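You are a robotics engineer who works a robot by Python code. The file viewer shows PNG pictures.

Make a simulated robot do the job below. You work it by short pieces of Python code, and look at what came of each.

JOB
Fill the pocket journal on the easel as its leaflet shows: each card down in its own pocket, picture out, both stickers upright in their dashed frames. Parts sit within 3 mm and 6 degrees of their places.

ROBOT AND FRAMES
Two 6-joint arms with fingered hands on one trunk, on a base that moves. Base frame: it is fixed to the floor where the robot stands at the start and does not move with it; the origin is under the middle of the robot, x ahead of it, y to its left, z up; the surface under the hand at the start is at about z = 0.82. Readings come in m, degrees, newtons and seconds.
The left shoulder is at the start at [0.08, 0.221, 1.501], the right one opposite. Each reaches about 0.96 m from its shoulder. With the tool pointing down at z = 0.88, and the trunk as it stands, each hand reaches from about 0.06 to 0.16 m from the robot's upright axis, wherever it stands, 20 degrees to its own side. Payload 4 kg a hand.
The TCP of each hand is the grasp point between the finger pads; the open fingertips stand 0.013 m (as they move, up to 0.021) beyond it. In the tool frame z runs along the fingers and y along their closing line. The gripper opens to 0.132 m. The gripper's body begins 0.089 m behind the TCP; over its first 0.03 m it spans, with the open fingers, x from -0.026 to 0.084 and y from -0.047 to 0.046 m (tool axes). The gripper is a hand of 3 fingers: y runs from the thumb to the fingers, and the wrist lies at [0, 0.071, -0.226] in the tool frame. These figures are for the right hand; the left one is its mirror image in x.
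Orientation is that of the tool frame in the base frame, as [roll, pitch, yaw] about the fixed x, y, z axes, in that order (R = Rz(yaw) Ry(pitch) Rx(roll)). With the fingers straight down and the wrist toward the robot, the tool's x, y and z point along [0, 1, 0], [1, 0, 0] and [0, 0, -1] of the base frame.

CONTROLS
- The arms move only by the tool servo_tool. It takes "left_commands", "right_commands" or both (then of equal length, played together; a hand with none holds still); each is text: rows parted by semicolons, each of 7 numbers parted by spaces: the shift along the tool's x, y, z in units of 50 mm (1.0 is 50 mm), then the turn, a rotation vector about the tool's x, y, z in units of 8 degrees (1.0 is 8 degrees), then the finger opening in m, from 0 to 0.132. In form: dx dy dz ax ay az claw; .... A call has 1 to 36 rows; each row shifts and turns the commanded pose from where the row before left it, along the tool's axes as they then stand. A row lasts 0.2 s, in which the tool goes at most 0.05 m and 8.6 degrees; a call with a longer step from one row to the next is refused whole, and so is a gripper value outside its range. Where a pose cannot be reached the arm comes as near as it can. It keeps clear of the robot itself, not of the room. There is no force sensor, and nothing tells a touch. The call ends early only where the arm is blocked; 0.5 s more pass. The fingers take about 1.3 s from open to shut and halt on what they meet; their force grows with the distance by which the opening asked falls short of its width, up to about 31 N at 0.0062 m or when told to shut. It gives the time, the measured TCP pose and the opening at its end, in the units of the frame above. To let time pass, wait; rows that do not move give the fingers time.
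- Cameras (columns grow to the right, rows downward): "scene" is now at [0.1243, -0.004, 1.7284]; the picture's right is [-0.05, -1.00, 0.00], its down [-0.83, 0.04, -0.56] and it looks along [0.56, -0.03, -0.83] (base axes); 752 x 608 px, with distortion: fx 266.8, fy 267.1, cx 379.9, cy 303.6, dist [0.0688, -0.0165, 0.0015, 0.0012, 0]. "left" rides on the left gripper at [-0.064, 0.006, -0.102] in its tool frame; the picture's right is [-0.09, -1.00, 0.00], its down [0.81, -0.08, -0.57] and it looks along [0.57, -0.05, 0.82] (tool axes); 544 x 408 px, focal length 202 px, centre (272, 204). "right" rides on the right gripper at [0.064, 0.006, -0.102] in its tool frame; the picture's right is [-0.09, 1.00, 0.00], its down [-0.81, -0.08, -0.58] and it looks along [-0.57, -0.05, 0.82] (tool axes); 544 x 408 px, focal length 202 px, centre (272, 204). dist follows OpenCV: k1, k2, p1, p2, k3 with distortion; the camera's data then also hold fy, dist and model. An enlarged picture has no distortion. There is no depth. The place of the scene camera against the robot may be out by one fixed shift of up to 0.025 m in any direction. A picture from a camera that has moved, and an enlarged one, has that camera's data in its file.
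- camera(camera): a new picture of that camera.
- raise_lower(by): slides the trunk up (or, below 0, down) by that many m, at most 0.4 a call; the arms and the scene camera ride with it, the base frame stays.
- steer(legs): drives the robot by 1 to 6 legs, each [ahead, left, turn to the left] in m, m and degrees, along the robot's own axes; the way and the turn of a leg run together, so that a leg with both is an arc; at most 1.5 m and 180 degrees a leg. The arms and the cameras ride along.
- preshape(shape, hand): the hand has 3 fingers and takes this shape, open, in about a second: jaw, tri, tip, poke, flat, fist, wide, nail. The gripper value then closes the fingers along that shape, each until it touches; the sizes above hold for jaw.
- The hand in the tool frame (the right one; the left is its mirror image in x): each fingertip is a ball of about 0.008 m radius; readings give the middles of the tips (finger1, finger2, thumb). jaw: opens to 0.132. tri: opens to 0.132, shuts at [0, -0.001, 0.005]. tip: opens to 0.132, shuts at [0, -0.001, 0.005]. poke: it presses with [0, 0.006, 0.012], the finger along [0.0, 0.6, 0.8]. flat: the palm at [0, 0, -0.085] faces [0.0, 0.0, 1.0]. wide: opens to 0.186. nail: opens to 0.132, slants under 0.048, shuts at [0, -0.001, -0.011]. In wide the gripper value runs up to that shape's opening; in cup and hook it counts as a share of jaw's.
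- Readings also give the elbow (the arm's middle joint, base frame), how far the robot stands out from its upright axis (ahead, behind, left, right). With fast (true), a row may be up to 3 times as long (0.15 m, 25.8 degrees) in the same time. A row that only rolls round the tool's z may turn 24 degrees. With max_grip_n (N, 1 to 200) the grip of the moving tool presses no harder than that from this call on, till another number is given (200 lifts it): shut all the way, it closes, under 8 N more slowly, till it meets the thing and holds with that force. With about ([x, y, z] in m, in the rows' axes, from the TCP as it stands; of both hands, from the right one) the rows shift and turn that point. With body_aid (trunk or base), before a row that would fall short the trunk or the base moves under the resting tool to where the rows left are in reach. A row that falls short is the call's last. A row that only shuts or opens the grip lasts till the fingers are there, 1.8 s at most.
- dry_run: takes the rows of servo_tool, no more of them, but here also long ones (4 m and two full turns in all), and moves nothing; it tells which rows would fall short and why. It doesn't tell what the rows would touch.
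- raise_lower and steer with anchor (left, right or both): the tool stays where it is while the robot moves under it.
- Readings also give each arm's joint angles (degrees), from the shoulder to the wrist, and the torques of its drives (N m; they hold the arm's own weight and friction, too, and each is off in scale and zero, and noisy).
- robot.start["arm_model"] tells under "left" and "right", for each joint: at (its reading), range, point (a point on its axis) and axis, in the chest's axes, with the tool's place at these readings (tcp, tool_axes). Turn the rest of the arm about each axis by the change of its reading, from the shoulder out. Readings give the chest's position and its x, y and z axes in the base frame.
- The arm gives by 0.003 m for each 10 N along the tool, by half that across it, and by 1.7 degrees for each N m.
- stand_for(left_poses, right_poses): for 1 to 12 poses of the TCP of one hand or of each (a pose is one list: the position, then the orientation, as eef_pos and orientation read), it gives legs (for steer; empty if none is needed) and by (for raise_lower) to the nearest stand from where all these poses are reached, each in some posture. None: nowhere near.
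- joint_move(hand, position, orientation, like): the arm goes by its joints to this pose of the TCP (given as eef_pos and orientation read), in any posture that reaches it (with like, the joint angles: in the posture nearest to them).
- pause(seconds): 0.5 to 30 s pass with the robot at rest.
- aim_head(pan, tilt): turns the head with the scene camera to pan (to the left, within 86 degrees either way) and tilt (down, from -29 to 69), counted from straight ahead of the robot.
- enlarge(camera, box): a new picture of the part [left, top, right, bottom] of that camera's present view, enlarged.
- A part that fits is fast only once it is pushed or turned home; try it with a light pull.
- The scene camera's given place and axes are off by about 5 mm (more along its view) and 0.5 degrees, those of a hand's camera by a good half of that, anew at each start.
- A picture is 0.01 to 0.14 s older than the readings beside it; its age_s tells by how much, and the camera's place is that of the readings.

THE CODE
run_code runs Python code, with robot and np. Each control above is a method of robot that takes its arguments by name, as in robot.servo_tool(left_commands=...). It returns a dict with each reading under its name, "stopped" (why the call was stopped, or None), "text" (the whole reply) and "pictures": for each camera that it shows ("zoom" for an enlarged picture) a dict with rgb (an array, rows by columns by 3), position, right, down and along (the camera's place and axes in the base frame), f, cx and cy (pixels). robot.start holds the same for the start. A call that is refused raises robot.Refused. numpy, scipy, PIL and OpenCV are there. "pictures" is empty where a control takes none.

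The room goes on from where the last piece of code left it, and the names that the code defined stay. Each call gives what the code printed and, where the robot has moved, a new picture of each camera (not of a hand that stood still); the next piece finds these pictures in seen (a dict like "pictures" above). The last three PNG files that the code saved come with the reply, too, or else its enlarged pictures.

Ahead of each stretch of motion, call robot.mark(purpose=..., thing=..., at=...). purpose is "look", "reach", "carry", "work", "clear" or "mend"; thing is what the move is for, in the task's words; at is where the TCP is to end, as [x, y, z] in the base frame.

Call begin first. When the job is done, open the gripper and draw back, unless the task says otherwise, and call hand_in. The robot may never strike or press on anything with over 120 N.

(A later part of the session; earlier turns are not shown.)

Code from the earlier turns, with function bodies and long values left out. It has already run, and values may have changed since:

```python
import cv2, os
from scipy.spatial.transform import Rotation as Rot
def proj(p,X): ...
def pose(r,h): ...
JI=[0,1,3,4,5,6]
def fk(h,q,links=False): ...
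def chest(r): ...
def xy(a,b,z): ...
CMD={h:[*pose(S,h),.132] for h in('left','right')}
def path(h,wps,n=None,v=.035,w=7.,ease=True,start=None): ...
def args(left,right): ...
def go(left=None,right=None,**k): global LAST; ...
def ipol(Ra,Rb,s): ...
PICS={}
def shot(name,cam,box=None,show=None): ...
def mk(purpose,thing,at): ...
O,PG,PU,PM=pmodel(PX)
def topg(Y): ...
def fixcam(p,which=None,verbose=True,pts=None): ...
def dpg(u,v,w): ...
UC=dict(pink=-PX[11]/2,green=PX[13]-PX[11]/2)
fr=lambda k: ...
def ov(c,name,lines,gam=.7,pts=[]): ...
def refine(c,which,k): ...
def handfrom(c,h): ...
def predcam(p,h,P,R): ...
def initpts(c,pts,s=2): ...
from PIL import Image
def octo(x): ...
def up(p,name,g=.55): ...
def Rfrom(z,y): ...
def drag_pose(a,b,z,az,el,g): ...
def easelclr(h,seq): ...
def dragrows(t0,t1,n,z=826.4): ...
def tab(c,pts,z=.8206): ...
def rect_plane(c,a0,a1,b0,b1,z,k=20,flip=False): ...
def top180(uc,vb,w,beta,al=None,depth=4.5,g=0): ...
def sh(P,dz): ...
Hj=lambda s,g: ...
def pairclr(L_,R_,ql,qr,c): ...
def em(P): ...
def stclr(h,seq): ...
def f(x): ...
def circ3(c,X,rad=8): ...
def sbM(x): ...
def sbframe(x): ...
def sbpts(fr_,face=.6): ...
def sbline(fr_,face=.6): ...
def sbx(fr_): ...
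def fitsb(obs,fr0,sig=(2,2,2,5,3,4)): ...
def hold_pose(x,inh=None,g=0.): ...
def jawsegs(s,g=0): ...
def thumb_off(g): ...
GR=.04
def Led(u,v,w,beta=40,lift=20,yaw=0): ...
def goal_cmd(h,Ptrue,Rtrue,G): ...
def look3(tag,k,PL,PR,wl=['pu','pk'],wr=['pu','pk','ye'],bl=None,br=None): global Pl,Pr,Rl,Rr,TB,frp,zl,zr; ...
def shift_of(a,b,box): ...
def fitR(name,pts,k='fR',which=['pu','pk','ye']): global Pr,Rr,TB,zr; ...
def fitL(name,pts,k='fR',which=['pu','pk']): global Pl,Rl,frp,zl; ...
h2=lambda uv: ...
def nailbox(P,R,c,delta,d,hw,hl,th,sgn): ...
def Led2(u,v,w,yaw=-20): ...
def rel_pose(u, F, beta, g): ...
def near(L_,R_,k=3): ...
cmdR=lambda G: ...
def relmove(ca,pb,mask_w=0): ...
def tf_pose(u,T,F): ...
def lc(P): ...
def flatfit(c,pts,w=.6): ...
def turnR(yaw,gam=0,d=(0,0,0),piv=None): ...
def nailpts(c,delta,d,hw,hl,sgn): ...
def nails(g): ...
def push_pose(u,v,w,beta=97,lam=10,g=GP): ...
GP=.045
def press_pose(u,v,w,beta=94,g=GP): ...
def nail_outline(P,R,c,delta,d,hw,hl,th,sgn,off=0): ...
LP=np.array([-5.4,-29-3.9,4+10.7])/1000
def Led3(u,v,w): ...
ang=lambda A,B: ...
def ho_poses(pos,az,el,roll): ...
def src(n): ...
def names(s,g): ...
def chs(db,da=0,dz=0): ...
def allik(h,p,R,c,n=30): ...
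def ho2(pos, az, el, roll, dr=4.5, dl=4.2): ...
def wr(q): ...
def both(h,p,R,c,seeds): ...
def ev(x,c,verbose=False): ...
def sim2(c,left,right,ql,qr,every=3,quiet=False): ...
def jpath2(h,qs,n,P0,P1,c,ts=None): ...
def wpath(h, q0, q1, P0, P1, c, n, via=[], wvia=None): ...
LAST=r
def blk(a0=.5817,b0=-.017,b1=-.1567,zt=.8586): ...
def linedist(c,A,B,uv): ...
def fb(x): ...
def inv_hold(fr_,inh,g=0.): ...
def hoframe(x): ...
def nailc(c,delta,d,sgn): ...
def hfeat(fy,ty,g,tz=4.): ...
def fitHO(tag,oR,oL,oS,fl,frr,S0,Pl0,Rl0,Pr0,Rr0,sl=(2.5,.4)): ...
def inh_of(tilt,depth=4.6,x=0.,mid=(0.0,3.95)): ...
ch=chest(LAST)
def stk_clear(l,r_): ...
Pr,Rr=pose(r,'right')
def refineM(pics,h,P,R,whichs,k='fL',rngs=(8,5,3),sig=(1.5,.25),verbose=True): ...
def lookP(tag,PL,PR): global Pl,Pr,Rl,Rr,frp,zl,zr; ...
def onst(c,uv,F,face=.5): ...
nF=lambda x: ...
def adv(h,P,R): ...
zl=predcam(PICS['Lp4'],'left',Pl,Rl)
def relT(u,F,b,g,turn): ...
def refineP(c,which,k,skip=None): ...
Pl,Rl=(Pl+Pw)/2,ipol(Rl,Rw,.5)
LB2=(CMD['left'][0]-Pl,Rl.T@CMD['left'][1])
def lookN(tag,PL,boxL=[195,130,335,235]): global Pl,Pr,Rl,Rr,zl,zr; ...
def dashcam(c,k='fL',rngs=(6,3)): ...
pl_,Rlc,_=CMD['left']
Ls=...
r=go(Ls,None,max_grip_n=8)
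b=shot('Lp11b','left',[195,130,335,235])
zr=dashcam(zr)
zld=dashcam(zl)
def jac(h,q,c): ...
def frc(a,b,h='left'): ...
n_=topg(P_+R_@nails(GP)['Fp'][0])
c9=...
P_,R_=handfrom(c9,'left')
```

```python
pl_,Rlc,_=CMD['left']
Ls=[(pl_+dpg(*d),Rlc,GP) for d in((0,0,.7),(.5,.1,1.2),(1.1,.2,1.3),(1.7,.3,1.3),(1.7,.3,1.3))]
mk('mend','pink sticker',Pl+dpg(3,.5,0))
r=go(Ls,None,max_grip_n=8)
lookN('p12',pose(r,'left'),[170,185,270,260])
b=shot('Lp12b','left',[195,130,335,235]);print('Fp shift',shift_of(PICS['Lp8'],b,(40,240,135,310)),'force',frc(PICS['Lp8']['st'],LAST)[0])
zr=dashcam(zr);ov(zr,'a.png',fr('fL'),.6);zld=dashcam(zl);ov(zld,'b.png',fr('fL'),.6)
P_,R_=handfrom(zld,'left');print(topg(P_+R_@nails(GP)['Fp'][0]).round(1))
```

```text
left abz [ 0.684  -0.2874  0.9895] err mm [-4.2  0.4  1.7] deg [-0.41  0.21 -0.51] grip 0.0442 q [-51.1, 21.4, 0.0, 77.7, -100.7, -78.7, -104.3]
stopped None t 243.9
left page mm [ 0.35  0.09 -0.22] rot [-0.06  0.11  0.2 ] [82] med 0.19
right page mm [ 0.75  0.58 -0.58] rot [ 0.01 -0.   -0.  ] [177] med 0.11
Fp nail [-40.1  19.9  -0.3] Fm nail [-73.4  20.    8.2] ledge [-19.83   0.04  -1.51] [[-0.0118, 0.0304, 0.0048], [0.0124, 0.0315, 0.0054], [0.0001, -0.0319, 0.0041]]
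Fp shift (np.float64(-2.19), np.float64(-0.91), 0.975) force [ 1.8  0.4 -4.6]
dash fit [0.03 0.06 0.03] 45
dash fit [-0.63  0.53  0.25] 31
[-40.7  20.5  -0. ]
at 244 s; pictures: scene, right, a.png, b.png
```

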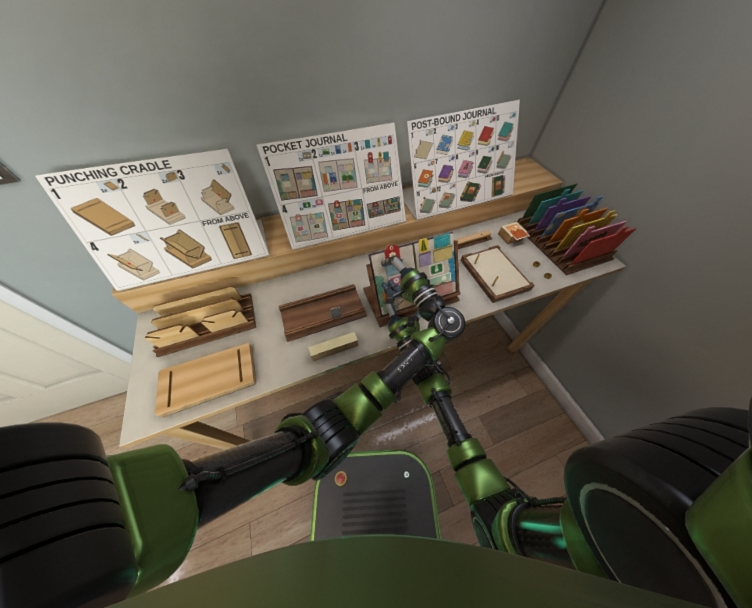

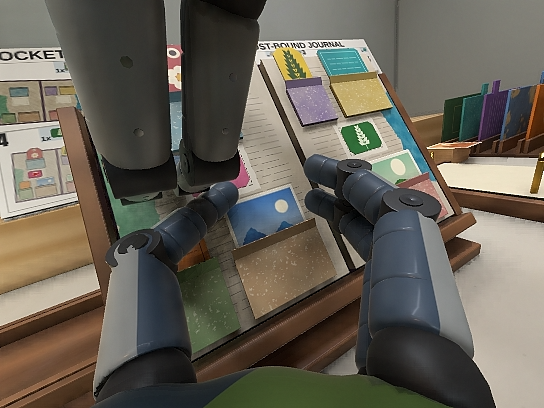

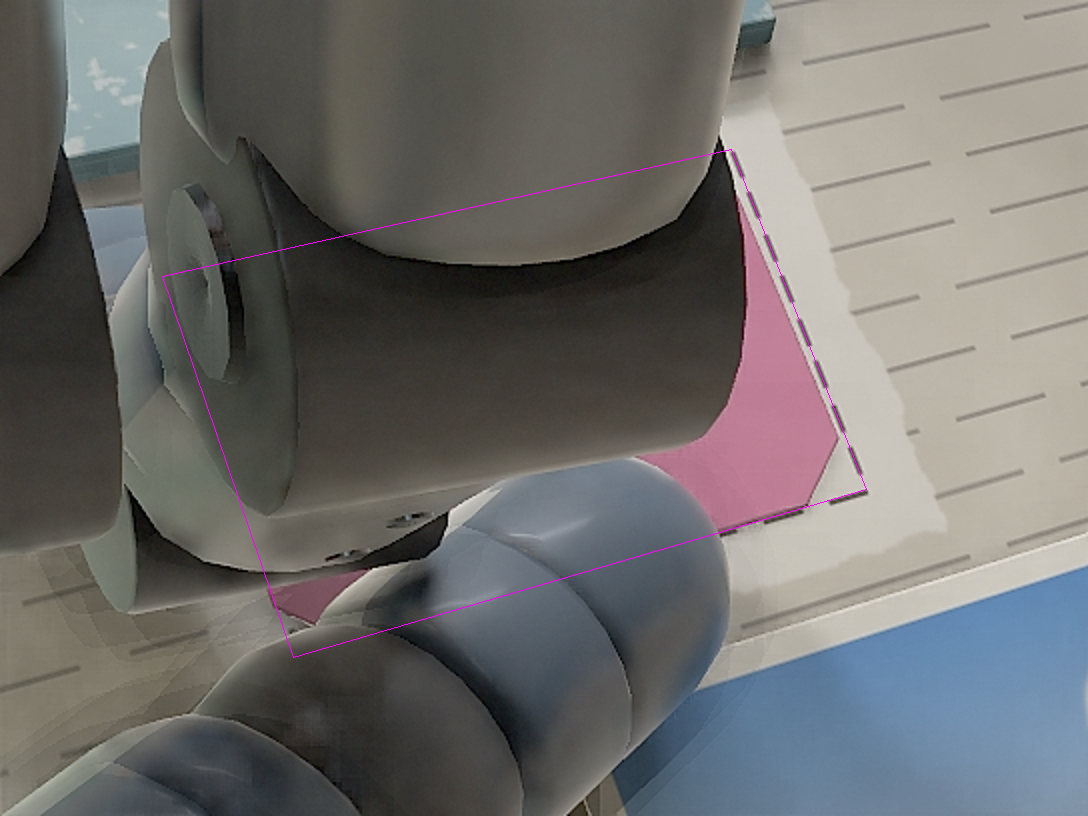

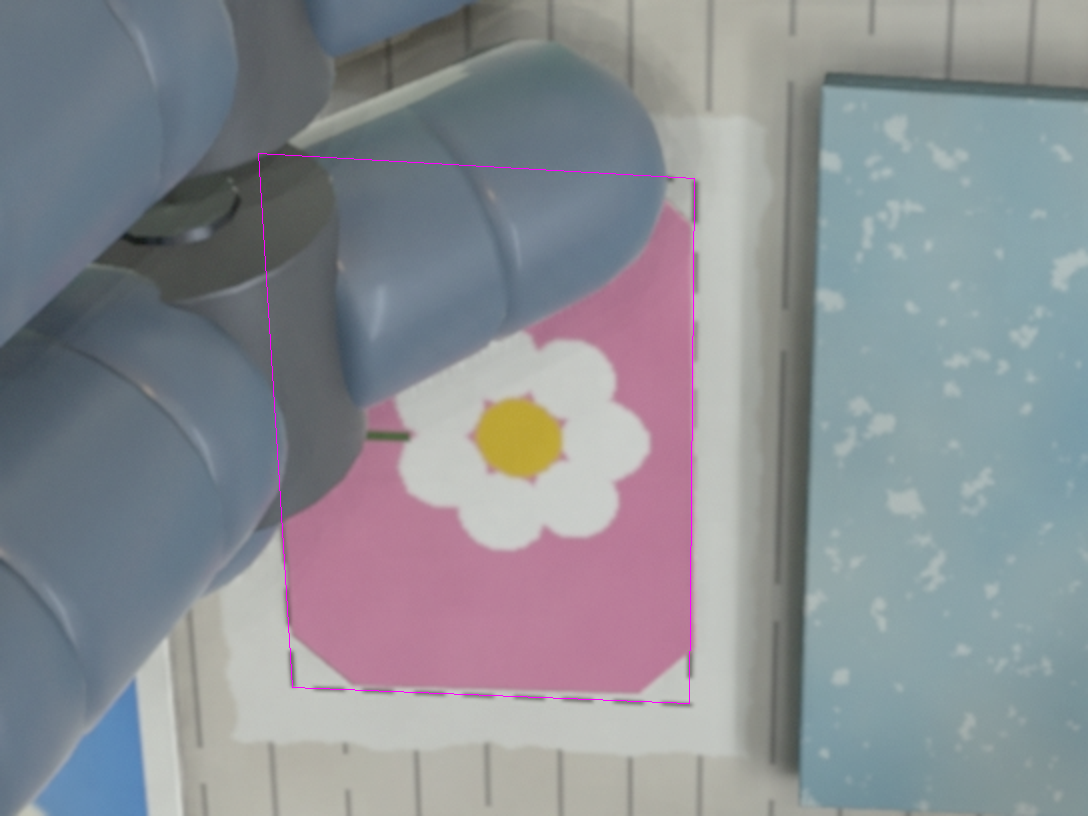

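```python
x=flatfit(zld,dict(BR=(292,635),LR=(354,685),UR=(639,693),TR=(690,651),TL=(692,227)),w=.9)
x2=flatfit(zr,dict(LR=(839,438),BR=(808,505),LL=(272,605)),w=.9)
print('cmd nail',topg(CMD['left'][0]+CMD['left'][1]@nails(GP)['Fp'][0]).round(1),'LB2',(PG.T@LB2[0]*1000).round(1))
print('thumb shift',shift_of(PICS['Rp11'],PICS['Rp12'],(270,260,370,330)))
PP=[push_pose(-41.6,20.3,0.5,91,15),push_pose(-42,20.8,4,91,14.5),push_pose(-38,22,7,91.5,12.5),push_pose(-28,23,8.5,92,9),push_pose(-17,23.5,8.5,93,5),push_pose(-7.5,23.3,7.5,94,1.5),press_pose(-20.8,23,5),press_pose(-20.8,23,2.5)]
qL1=np.array(LAST['left_joint angles']);qR1=np.array(LAST['right_joint angles'])
sim2(ch,PP,[(Pr,Rr,GR)],qL1,qR1,1)
print([topg(P[0]+P[1]@np.array([0,-.0319,.004])).round(1).tolist() for P in PP])
P=press_pose(-20.8,23,-1);print(near(P,(Pr,Rr,GR),2))
print(topg(lc(PP[0])[0]+lc(PP[0])[1]@nails(GP)['Fp'][0]).round(1))
```

```text
{'BR': [-4.9, 0.5], 'LR': [-1.0, 4.6], 'UR': [-1.3, 24.6], 'TR': [-5.0, 28.2], 'TL': [-37.4, 28.1]}
centre [-21.12  14.25] turn 0.7 res 0.27
{'LR': [-0.8, 4.0], 'BR': [-4.8, -0.2], 'LL': [-40.8, 3.5]}
centre [-20.89  13.72] turn 0.62 res 0.06
cmd nail [-39.   20.4  -4.6] LB2 [ 0.7 -0.1 -0.7]
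thumb shift (np.float64(-6.64), np.float64(6.96), 0.968)
row arm Lpage Rpage Rtab Rblk Reas Lmar Rmar ikerr qr567 ql567
[[   0    3    4    1   34   95   32   34   53    0  -35   33  119 -101  -81 -103]
 [   1    5    7    1   34   95   32   35   53    0  -35   33  119 -101  -80 -103]
 [   2    5   10    1   34   95   32   36   53    0  -35   33  119 -101  -79 -103]
 [   3    6   11    1   34   95   32   39   53    0  -35   33  119 -101  -76 -101]
 [   4    4   11    1   34   95   32   42   53    0  -35   33  119 -101  -73  -98]
 [   5    2    9    1   34   95   32   44   53    0  -35   33  119 -102  -71  -95]
 [   6    6    7    1   34   95   32   47   53    0  -35   33  119 -101  -68  -95]
 [   7    5    4    1   34   95   32   47   53    0  -35   33  119 -101  -68  -95]]
min [ 1.7  3.6  1.3 33.5 94.9 32.  34.3 52.6] ql [ -51.   18.    0.   82. -101.  -68.  -95.] qr [-13. -11.   0.  89. -35.  33. 119.]
[[-55.1, 68.0, 16.4], [-55.7, 68.5, 19.8], [-52.1, 69.6, 22.7], [-43.0, 70.5, 23.7], [-33.0, 70.8, 23.5], [-24.3, 70.4, 22.3], [-20.8, 84.8, 20.4], [-20.8, 84.8, 17.9]]
[(('Fa0', 'T0'), 3.0), (('Fa1', 'T0'), 3.0)]
[-41.2   5.6  -0.8]
at 244 s; pictures: none, as the robot has not moved
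```

```python
PP=[push_pose(*a,GP) for a in[(-41.4,20.4,-1.2,91,15),(-42,20.8,3,91,14.8),(-38.5,22,6.5,91.5,12.5),(-28,23,8.5,92,9),(-17,23.5,8.5,93,5),(-7.5,23.3,7.5,94,1.5)]]+[press_pose(-20.8,23,5,94,GP),press_pose(-20.8,23,3,94,GP)]
sim2(ch,PP,[(Pr,Rr,GR)],qL1,qR1,1)
print([topg(P[0]+P[1]@np.array([0,-.0319,.004])).round(1).tolist() for P in PP])
print([topg(lc(P)[0]+lc(P)[1]@nails(GP)['Fp'][0]).round(1).tolist() for P in PP])
print([round(topg(P[0]+P[1]@nails(GP)['Fm'][1])[2],1) for P in PP],[P[2] for P in PP])
print(np.degrees(Rot.from_matrix(lc(PP[0])[1]@CMD['left'][1].T).as_rotvec()).round(2))
```

```text
row arm Lpage Rpage Rtab Rblk Reas Lmar Rmar ikerr qr567 ql567
[[   0    4    2    1   34   95   32   35   53    0  -35   33  119 -100  -80 -104]
 [   1    7    6    1   34   95   32   35   53    0  -35   33  119 -100  -80 -105]
 [   2    9    9    1   34   95   32   37   53    0  -35   33  119 -100  -78 -104]
 [   3   10   11    1   34   95   32   40   53    0  -35   33  119 -100  -75 -103]
 [   4    9   11    1   34   95   32   43   53    0  -35   33  119 -100  -72 -100]
 [   5    9   10    1   34   95   32   46   53    0  -35   33  119 -101  -69  -97]
 [   6    6    7    1   34   95   32   47   53    0  -35   33  119 -101  -68  -95]
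 [   7    5    5    1   34   95   32   47   53    0  -35   33  119 -101  -68  -95]]
min [ 4.   1.9  1.3 33.5 94.9 32.  35.4 52.6] ql [ -51.   18.    0.   82. -101.  -68.  -95.] qr [-13. -11.   0.  89. -35.  33. 119.]
[[-54.9, 82.9, 15.0], [-55.5, 83.3, 19.1], [-52.5, 84.4, 22.6], [-42.9, 85.3, 24.3], [-32.9, 85.5, 24.3], [-24.3, 85.1, 23.3], [-20.8, 84.8, 20.4], [-20.8, 84.8, 18.4]]
[[-40.9, 20.5, -2.3], [-41.5, 20.9, 1.9], [-38.0, 22.1, 5.4], [-27.5, 23.1, 7.4], [-16.4, 23.6, 7.4], [-6.9, 23.4, 6.4], [-3.0, 23.1, 3.9], [-3.0, 23.1, 1.9]]
[np.float64(7.7), np.float64(11.8), np.float64(13.9), np.float64(13.9), np.float64(11.5), np.float64(8.4), np.float64(5.0), np.float64(3.0)] [0.045, 0.045, 0.045, 0.045, 0.045, 0.045, 0.045, 0.045]
[0. 0. 0.]
at 244 s; pictures: none, as the robot has not moved
```

```python
mk('reach','pink sticker',PP[-1][0])
r=go([lc(P) for P in PP],None,max_grip_n=8)
lookN('p13',pose(r,'left'),[170,135,275,215])
print('force',frc(PICS['Lp8']['st'],LAST)[0])
zr=dashcam(zr);ov(zr,'a.png',fr('fL'),.6);up(PICS['Lp13'],'b.png',.6)
```

```text
left abz [ 0.685  -0.3201  0.9924] err mm [-0.3  0.2  1. ] deg [-0.28  0.11 -0.2 ] grip 0.0438 q [-51.0, 17.2, 0.0, 82.7, -101.9, -67.5, -94.6]
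stopped None t 246.1
left page mm [ 0.6  -0.13 -0.39] rot [-0.1   0.13  0.16] [146] med 0.16
right page mm [-0.6  -0.01 -0.14] rot [ 0.01 -0.01  0.02] [165] med 0.09
Fp nail [-2.5 23.6  2.4] Fm nail [-36.9  23.6   2.2] ledge [-20.44   0.03  -1.65] [[-0.0118, 0.0304, 0.0048], [0.0119, 0.0314, 0.0064], [0.0001, -0.0319, 0.0041]]
force [-0.8 -0.9  1.1]
dash fit [-0.55 -0.51  1.56] 22
at 246 s; pictures: scene, left, a.png, b.png
```

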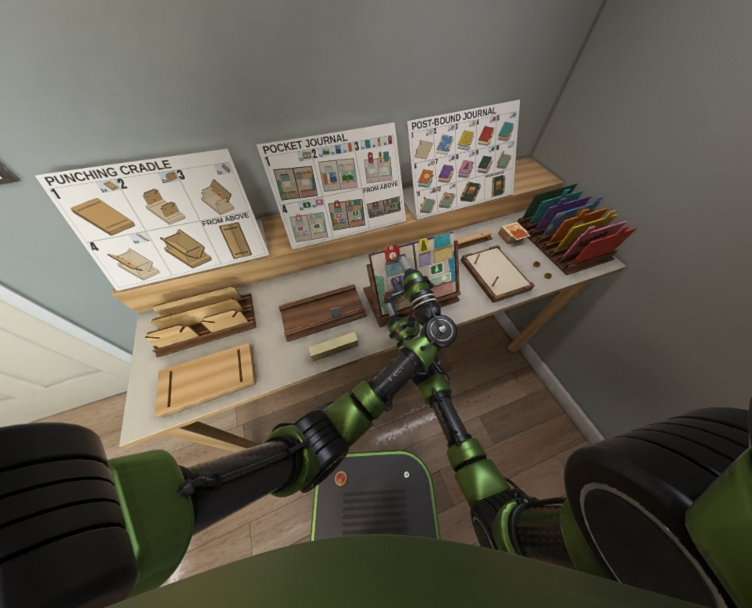

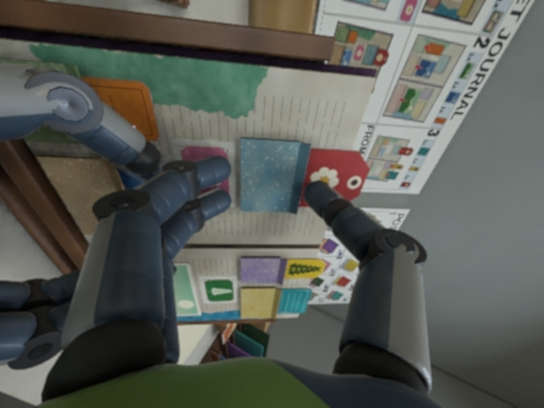

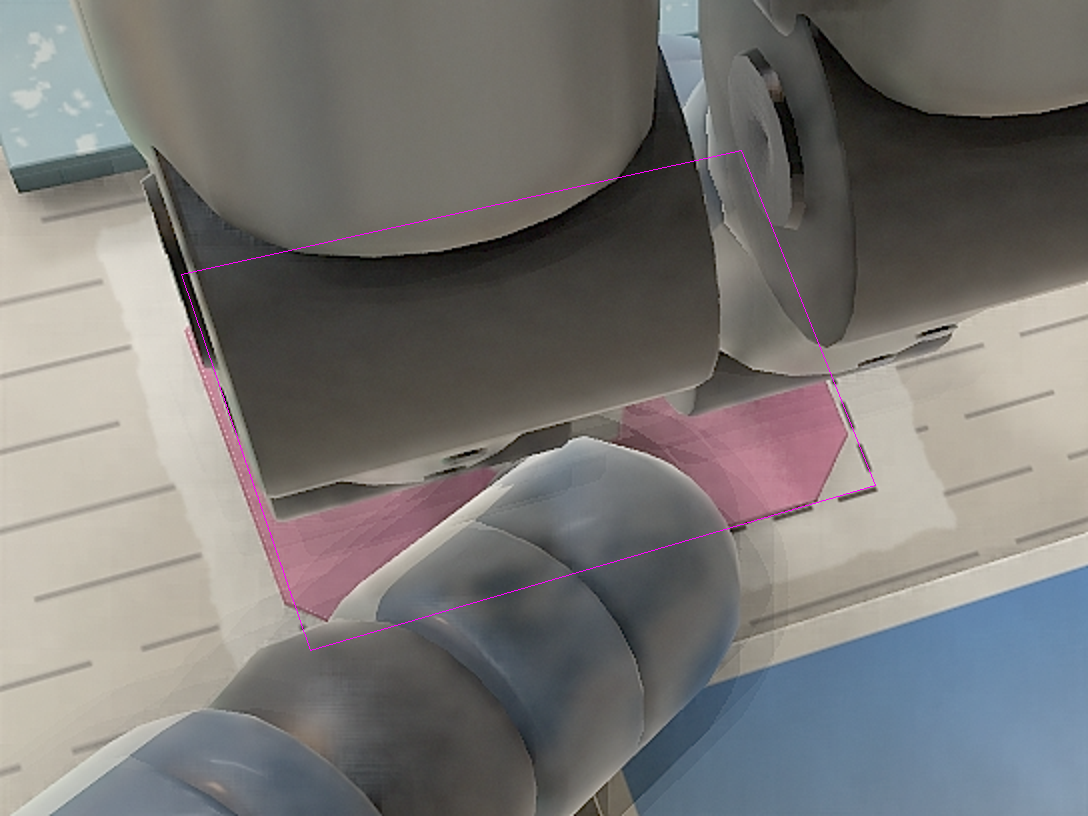

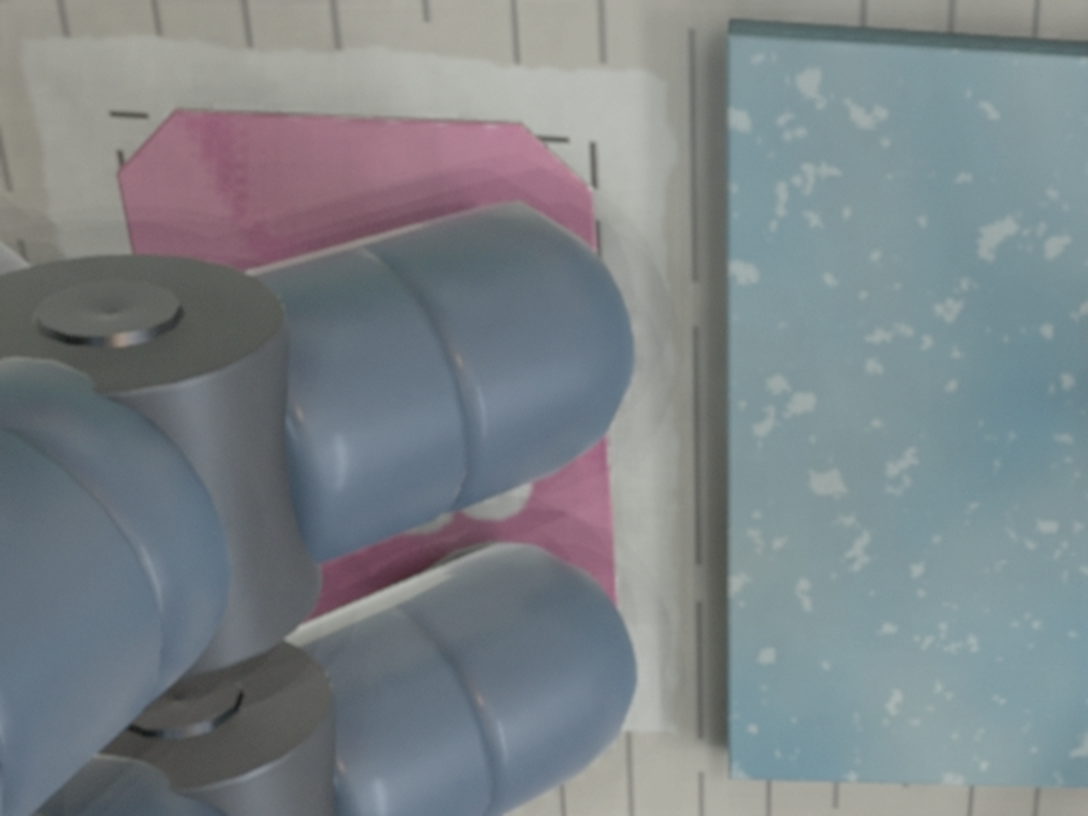

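```python
zl13=initpts(zl,{'fLBL':(112,113),'fLTL':(593,141),'blBL':(730,34),'blBR':(731,779)})
x=flatfit(zl13,dict(LL=(177,110),BL=(119,175),UL=(522,124),TL=(592,190)),w=.9)
st0=LAST
pl_,Rlc,_=CMD['left']
Ls=[(pl_+dpg(du,dv,dw),Rlc,GP) for du,dv,dw in((-.3,-.3,-1),(-.6,-.6,-2.4),(-.6,-.6,-4),(-.6,-.6,-5.6),(-.6,-.6,-6.6),(-.6,-.6,-6.6),(-.6,-.6,-6.6))]
mk('work','pink sticker',Pl+dpg(-.6,-.6,-2.5))
r=go(Ls,None,max_grip_n=8)
lookN('p14',pose(r,'left'),[170,135,275,215])
print('force',frc(st0,LAST)[0])
up(PICS['Rp14'],'a.png',.6);up(PICS['Lp14'],'b.png',.6)
```

```text
{'LL': [-41.1, 4.0], 'BL': [-36.9, 0.1], 'UL': [-41.4, 23.8], 'TL': [-37.5, 27.8]}
centre [-21.24  14.26] turn 1.05 res 0.21
left abz [ 0.6863 -0.3186  0.9885] err mm [-4.5 -0.3  0.9] deg [-0.31  0.2  -0.1 ] grip 0.0447 q [-50.6, 17.2, 0.0, 82.4, -101.7, -67.2, -94.3]
stopped None t 247.9
left page mm [0.79 1.22 0.12] rot [-0.78  0.08 -0.02] [150] med 0.17
right page mm [ 0.24 -0.3   0.24] rot [-0.   -0.    0.02] [167] med 0.09
Fp nail [-3.8 22.   0.2] Fm nail [-38.2  22.1   0. ] ledge [-20.2   -0.28  -1.41] [[-0.0118, 0.0304, 0.0048], [0.0114, 0.0302, 0.005], [0.0001, -0.0319, 0.0041]]
force [ 0.6  0.3 -5.3]
at 248 s; pictures: scene, a.png, b.png
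```

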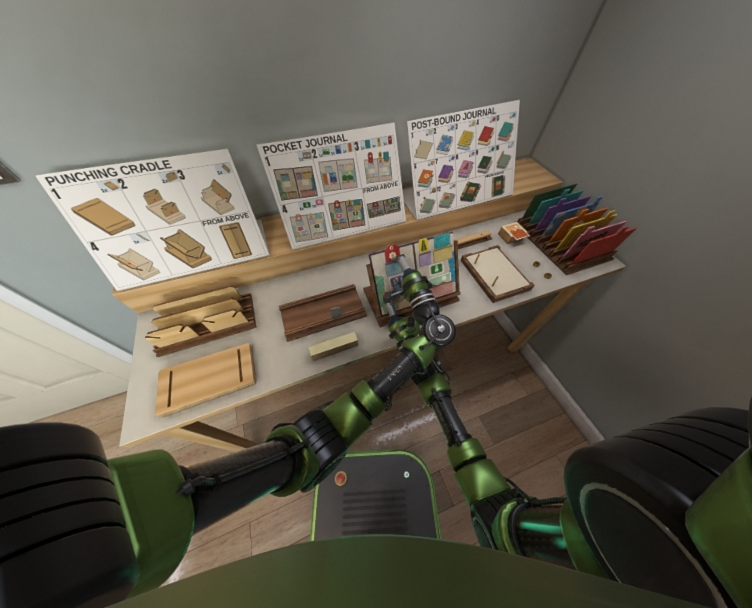

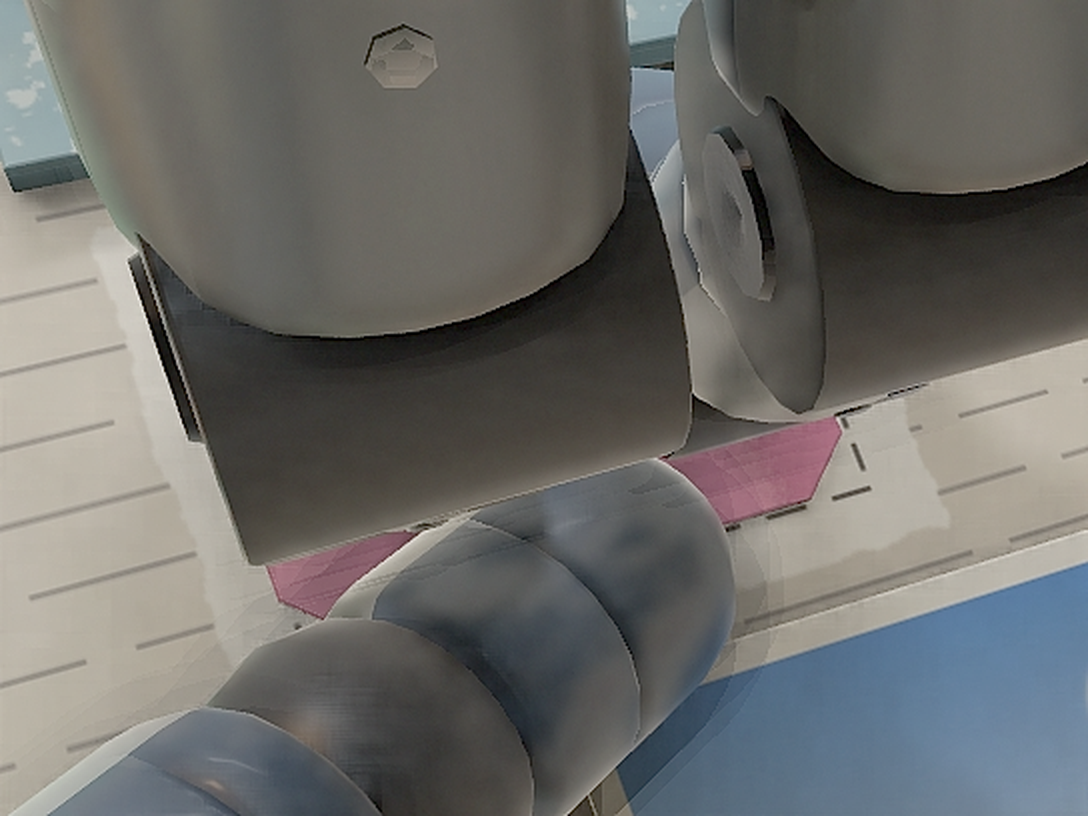

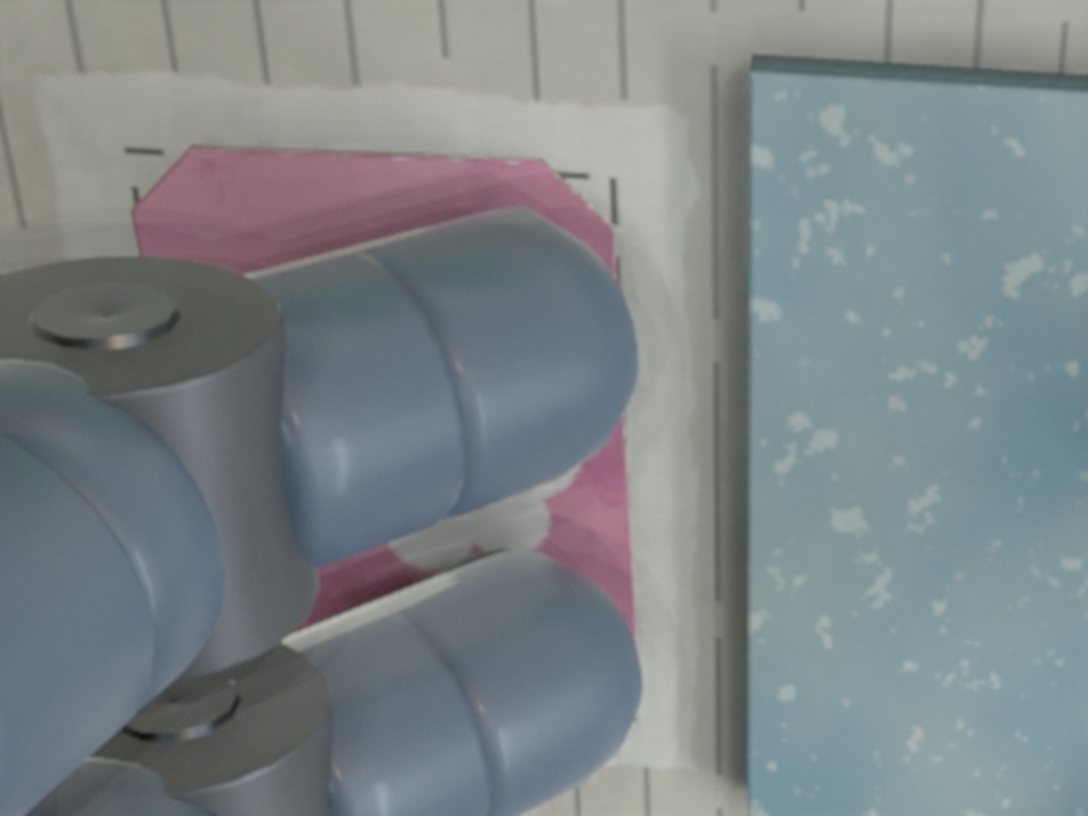

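```python
pl_,Rlc,_=CMD['left'];pr_,Rrc,_=CMD['right']
Ls=[(pl_+dpg(0,dv,dw),Rlc,GP) for dv,dw in((0,-1),(0,-1.6),(0,-1.6),(0,-1.6),(0,1.5),(.3,6),(2,12),(4.5,18),(6,21),(6,21))]
Rs=[(pr_+dpg(0,dv,dw),Rrc,GR) for dv,dw in((0,0),(0,0),(0,0),(0,0),(-1,.6),(-2.4,1),(-3.5,1.2),(-4,1.2))]
mk('work','pink sticker',Pl+dpg(0,5,15))
r=go(Ls,Rs,max_grip_n=8)
Pr=Pr+dpg(0,-3.5,1)
lookN('p15',pose(r,'left'),[170,125,275,205])
zr=dashcam(zr);ov(zr,'a.png',fr('fL'),.6);up(PICS['Lp15'],'b.png',.6)
```

```text
left abz [ 0.6755 -0.3187  1.0043] err mm [-0.4  1.1  1. ] deg [-0.31  0.2  -0.3 ] grip 0.0447 q [-52.1, 16.5, 0.0, 85.7, -101.1, -68.1, -97.3]
right abz [ 0.6472 -0.3409  0.932 ] err mm [-1.2 -0.3  0.2] deg [0.06 0.12 0.1 ] grip 0.0397 q [-13.8, -12.1, 0.0, 89.7, -32.8, 32.8, 117.4]
stopped None t 250.4
left page mm [ 0.52 -0.49  0.03] rot [-0.11 -0.    0.13] [135] med 0.14
right page mm [ 0.16  1.28 -0.54] rot [ 0.02 -0.02 -0.03] [165] med 0.11
Fp nail [-4.  28.8 17.2] Fm nail [-38.4  28.8  16.8] ledge [-20.03  -2.48  -0.96] [[-0.0118, 0.0304, 0.0048], [0.0114, 0.0302, 0.005], [0.0001, -0.0319, 0.0041]]
dash fit [-0.33 -0.37  0.95] 44
at 250 s; pictures: scene, left, a.png, b.png
```

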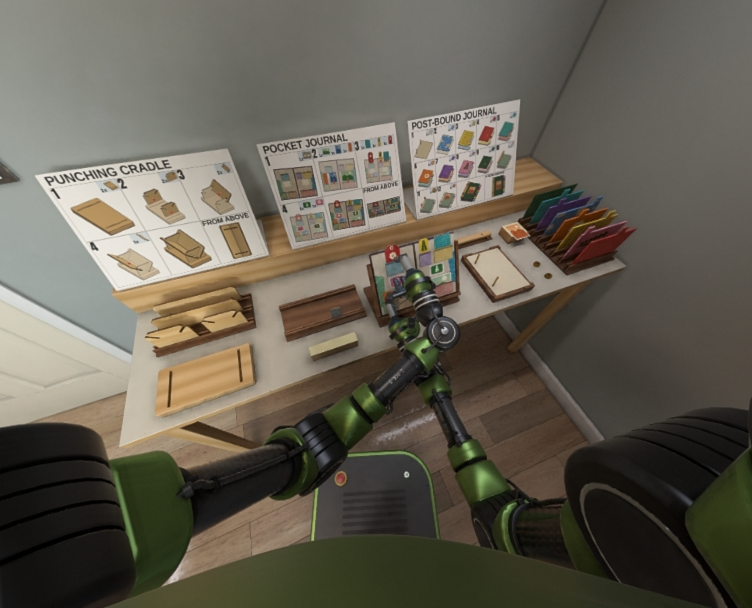

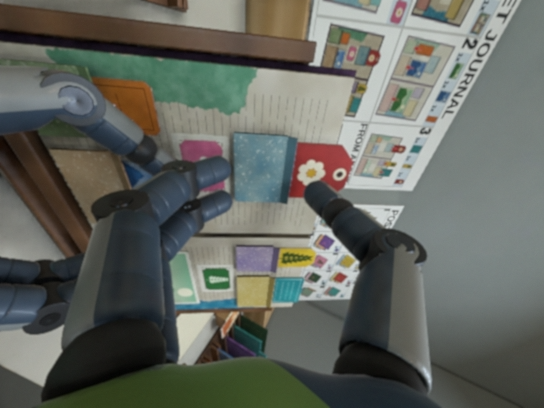

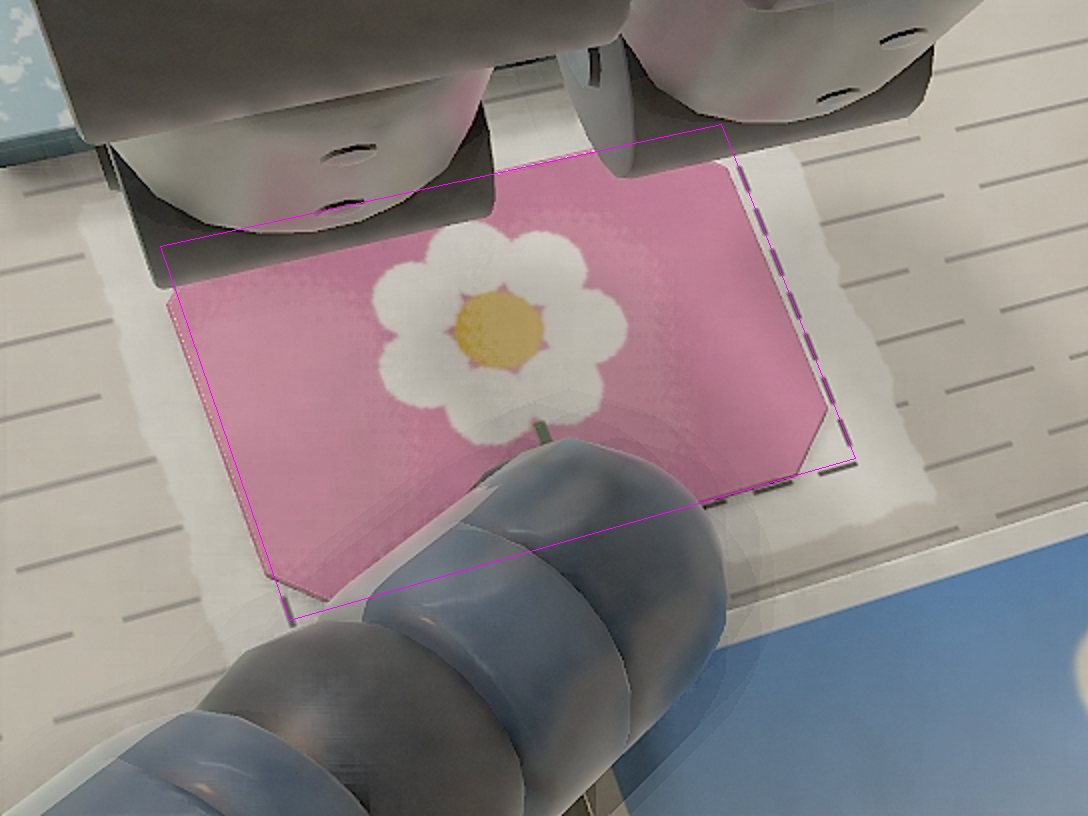

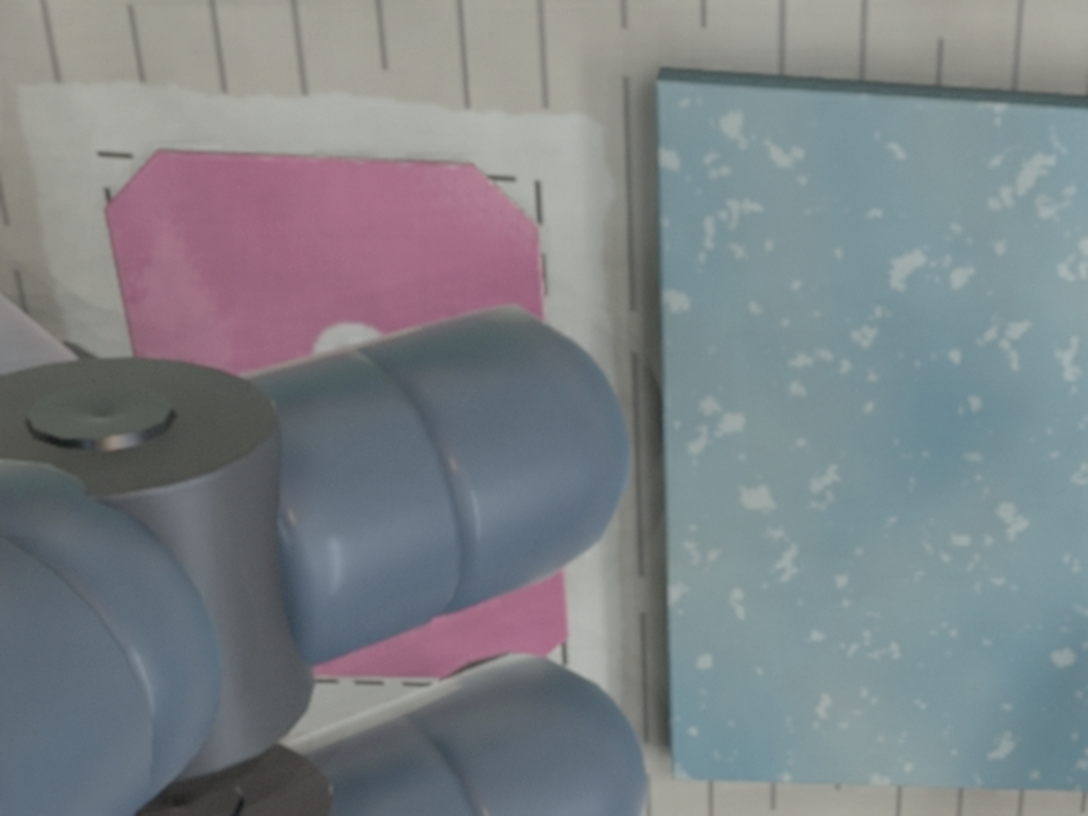

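```python
x=flatfit(dashcam(predcam(PICS['Rp15'],'right',Pr,Rr),rngs=(6,4)),dict(UL=(168,303),LL=(267,575),BR=(797,474),LR=(827,407),UR=(727,166)),w=.9)
pl_,Rlc,_=CMD['left'];pr_,Rrc,_=CMD['right']
qL1=np.array(LAST['left_joint angles']);qR1=np.array(LAST['right_joint angles'])
RzL=Rot.from_euler('z',20,degrees=True).as_matrix()
LE=(xy(.56,-.10,1.10),RzL@Rlc,.10);RE=(xy(.53,-.43,.97),Rrc,.10)
Ls=path('left',[(pl_+dpg(-4,14,32),Rlc,.05),(xy(.595,-.24,1.08),ipol(Rlc,LE[1],.4),.075),LE],v=.032)
n=len(Ls)
Rs=path('right',[(pr_+dpg(0,-2,10),Rrc,GR),(pr_+dpg(12,-16,55),Rrc,.055),RE],n=n,v=.03)
sim2(ch,Ls,Rs,qL1,qR1,1);print([topg(P[0]+P[1]@LP).round(1).tolist() for P in Rs[:4]])
t=robot.dry_run(**args(Ls,Rs))['text'];print(t[:60])
```

```text
dash fit [-0.34 -0.41  0.98] 44
{'UL': [-41.3, 23.4], 'LL': [-41.0, 3.1], 'BR': [-4.8, -0.2], 'LR': [-0.8, 4.0], 'UR': [-1.1, 24.2]}
centre [-21.05  13.65] turn 1.07 res 0.21
row arm Lpage Rpage Rtab Rblk Reas Lmar Rmar ikerr qr567 ql567
[[   0   24   22    4   35   93   34   47   54    0  -33   33  118 -101  -68  -98]
 [   1   37   42   16   45   99   43   46   52    0  -34   33  118 -100  -69 -102]
 [   2   45   51   31   58  110   52   43   50    0  -35   33  120 -100  -72 -106]
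 [   3   51   51   43   66  122   61   40   47    0  -37   34  122 -100  -75 -110]
 [   4   58   51   53   74  134   68   38   46    0  -40   35  125 -101  -77 -113]
 [   5   73   50   63   83  147   77   35   44    0  -43   37  128 -102  -80 -116]
 [   6   94   50   73   91  162   87   33   40    0  -47   39  132 -103  -82 -118]
 [   7  114   50   82   99  176   96   31   36    0  -51   41  136 -104  -84 -120]
 [   8  130   44   92  107  190  103   29   31    0  -55   45  141 -105  -86 -122]
 [   9  149   44  100  115  205  109   25   27    0  -59   48  145 -106  -88 -124]
 [  10  149   44   38  121  217  114   22   24    0  -61   51  148 -107  -89 -124]
 [  11  150   44   38  122  221  115   21   23    0  -62   52  149 -107  -89 -125]]
min [24.  22.4  4.3 35.4 93.  34.  21.2 23. ] ql [ -60.   -2.    0.  126. -107.  -89. -125.] qr [ 15. -26.   0. 106. -62.  52. 149.]
[[-21.8, -2.2, 1.5], [-21.2, -5.0, 13.2], [-18.6, -10.2, 29.1], [-14.0, -15.2, 44.2]]
every row is in reach
left fingertips at the last pose, as n
at 250 s; pictures: scene
```

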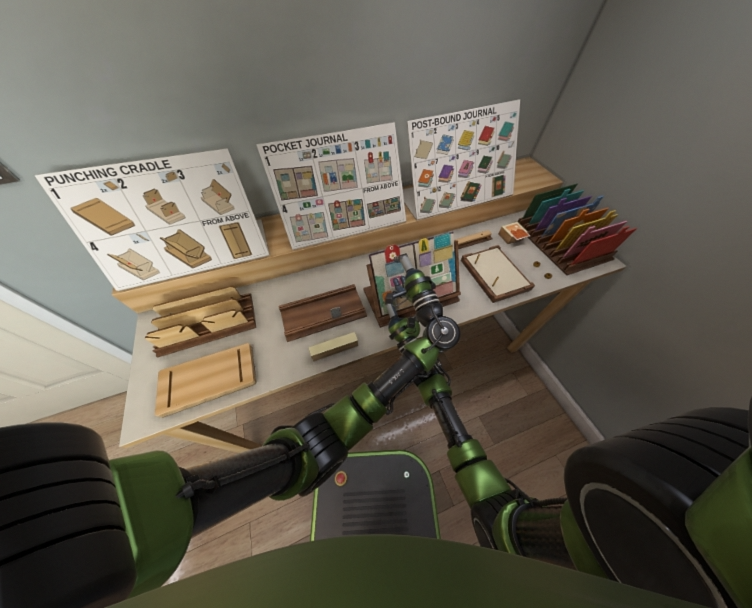

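```python
mk('clear','pink sticker',LE[0])
r=go(Ls,Rs);print([l for l in r['text'].split('\n') if 'reach' in l or 'block' in l])
shot('fin_s','scene',[360,222,470,330],'a.png')
shot('fin_leaf','scene',[325,190,375,235],'b.png')
p=shot('fin_r','right',[60,70,300,270]);up(p,'c.png',.7)
```

```text
left abz [ 0.5606 -0.096   1.0994] err mm [-0.6  4.  -0.6] deg [-0.54  0.32 -0.6 ] grip 0.1028 q [-60.7, -3.3, 0.0, 127.2, -106.6, -88.9, -124.8]
right abz [ 0.5301 -0.4306  0.9682] err mm [ 0.2 -0.6 -1.8] deg [-0.11  0.09  0.18] grip 0.1007 q [15.3, -26.0, 0.0, 106.4, -62.3, 52.7, 148.8]
stopped None t 253.3
[]
at 253 s; pictures: scene, right, left, a.png, b.png, c.png
```

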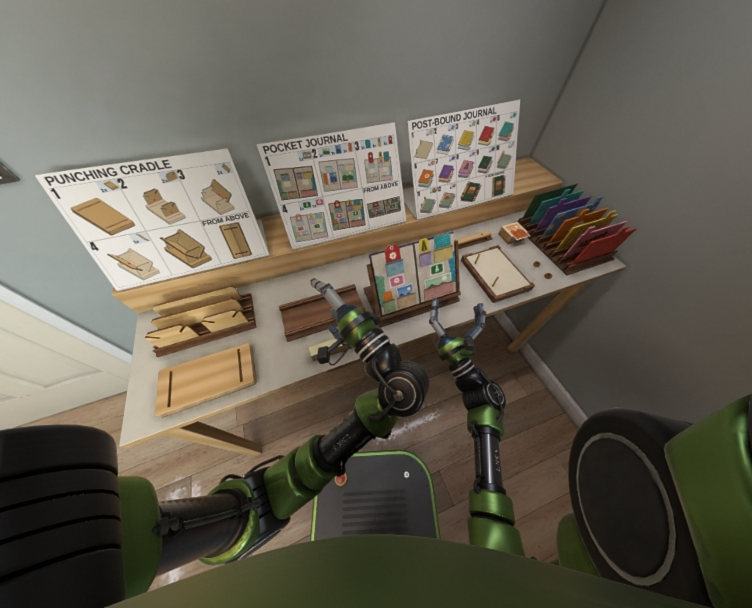

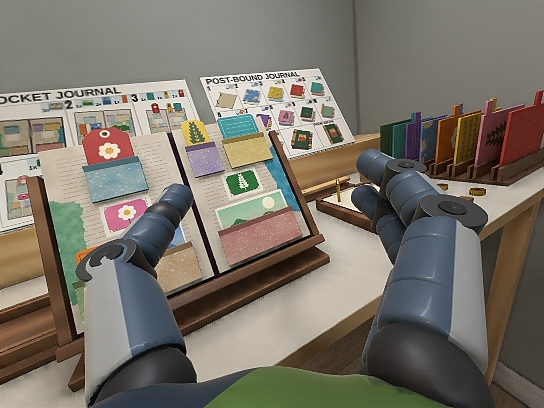

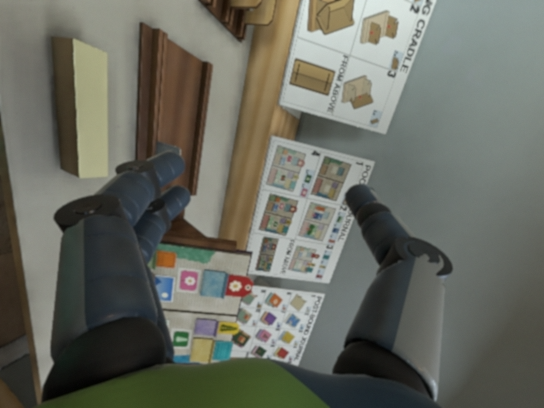

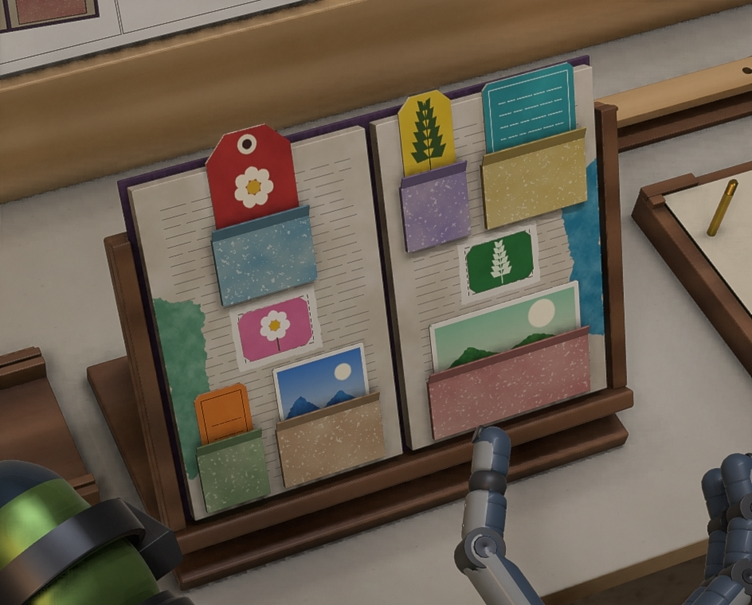

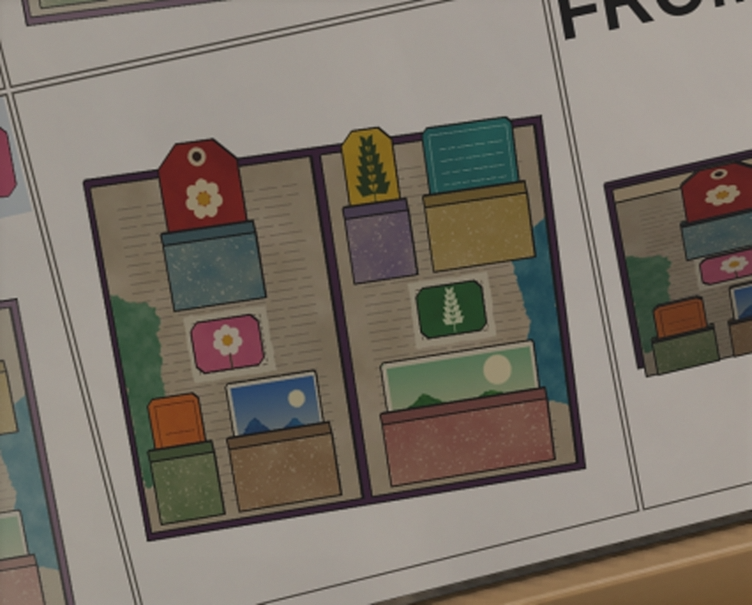

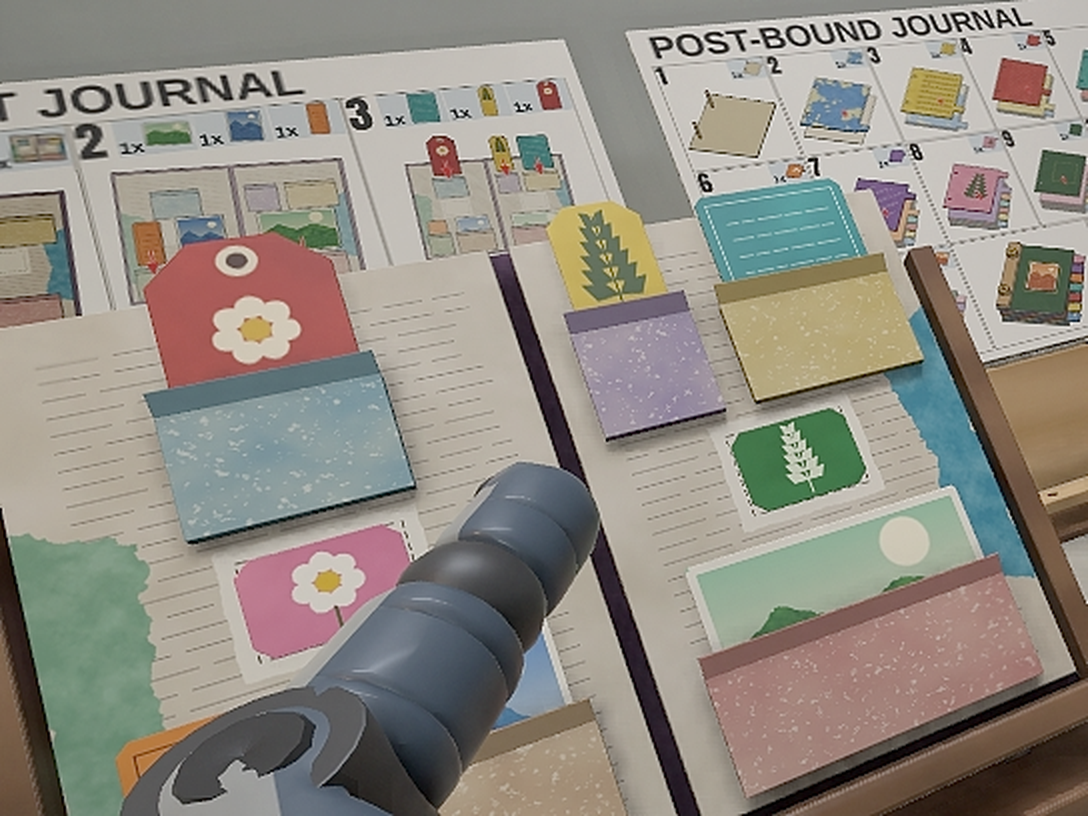

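```python
p=shot('fin_s2','scene',[368,228,466,318]);c_=fixcam(p,['bl','br','gr','pu','ye','pk'])
S=4;U,V=np.meshgrid(np.arange(-95,190,1/S),np.arange(140,-90,-1/S))
X=O+(U.reshape(-1,1)*PG[:,0]+V.reshape(-1,1)*PG[:,1]+.8*PG[:,2])/1000
uv=proj(c_,X).astype(np.float32);im=cv2.remap(c_['rgb'],uv[:,0].reshape(U.shape),uv[:,1].reshape(U.shape),cv2.INTER_CUBIC)
im=(255*(im/255.)**.7).astype(np.uint8);Image.fromarray(im).save('a.png')
hsv=cv2.cvtColor(im,cv2.COLOR_RGB2HSV).astype(int)
for nm,uc,m in(('pink',UC['pink'],((hsv[...,0]>155)|(hsv[...,0]<3))&(hsv[...,1]>60)),('green',UC['green'],(hsv[...,0]>45)&(hsv[...,0]<90)&(hsv[...,1]>60))):
    m=m&(abs(U-uc)<25)&(abs(V-14)<18);pts=np.c_[U[m],V[m]].astype(np.float32);(cx,cy),(w_,h_),an=cv2.minAreaRect(pts)
    print(nm,'off',round(cx-uc,1),round(cy-14.05,1),'size',round(w_,1),round(h_,1),'turn',round((an+45)%90-45,1))
shot('fin_rack','scene',[140,200,640,420],'b.png');
```

```text
cam fix [ 1.8 -4.9 -1.3] [0.15 0.02 0.27] n 528 med px 0.31068928995630885
pink off -0.7 -0.1 size 39.8 27.8 turn 0.9
green off 0.1 -0.0 size 39.6 27.5 turn 1.0
at 253 s; pictures: a.png, b.png
```

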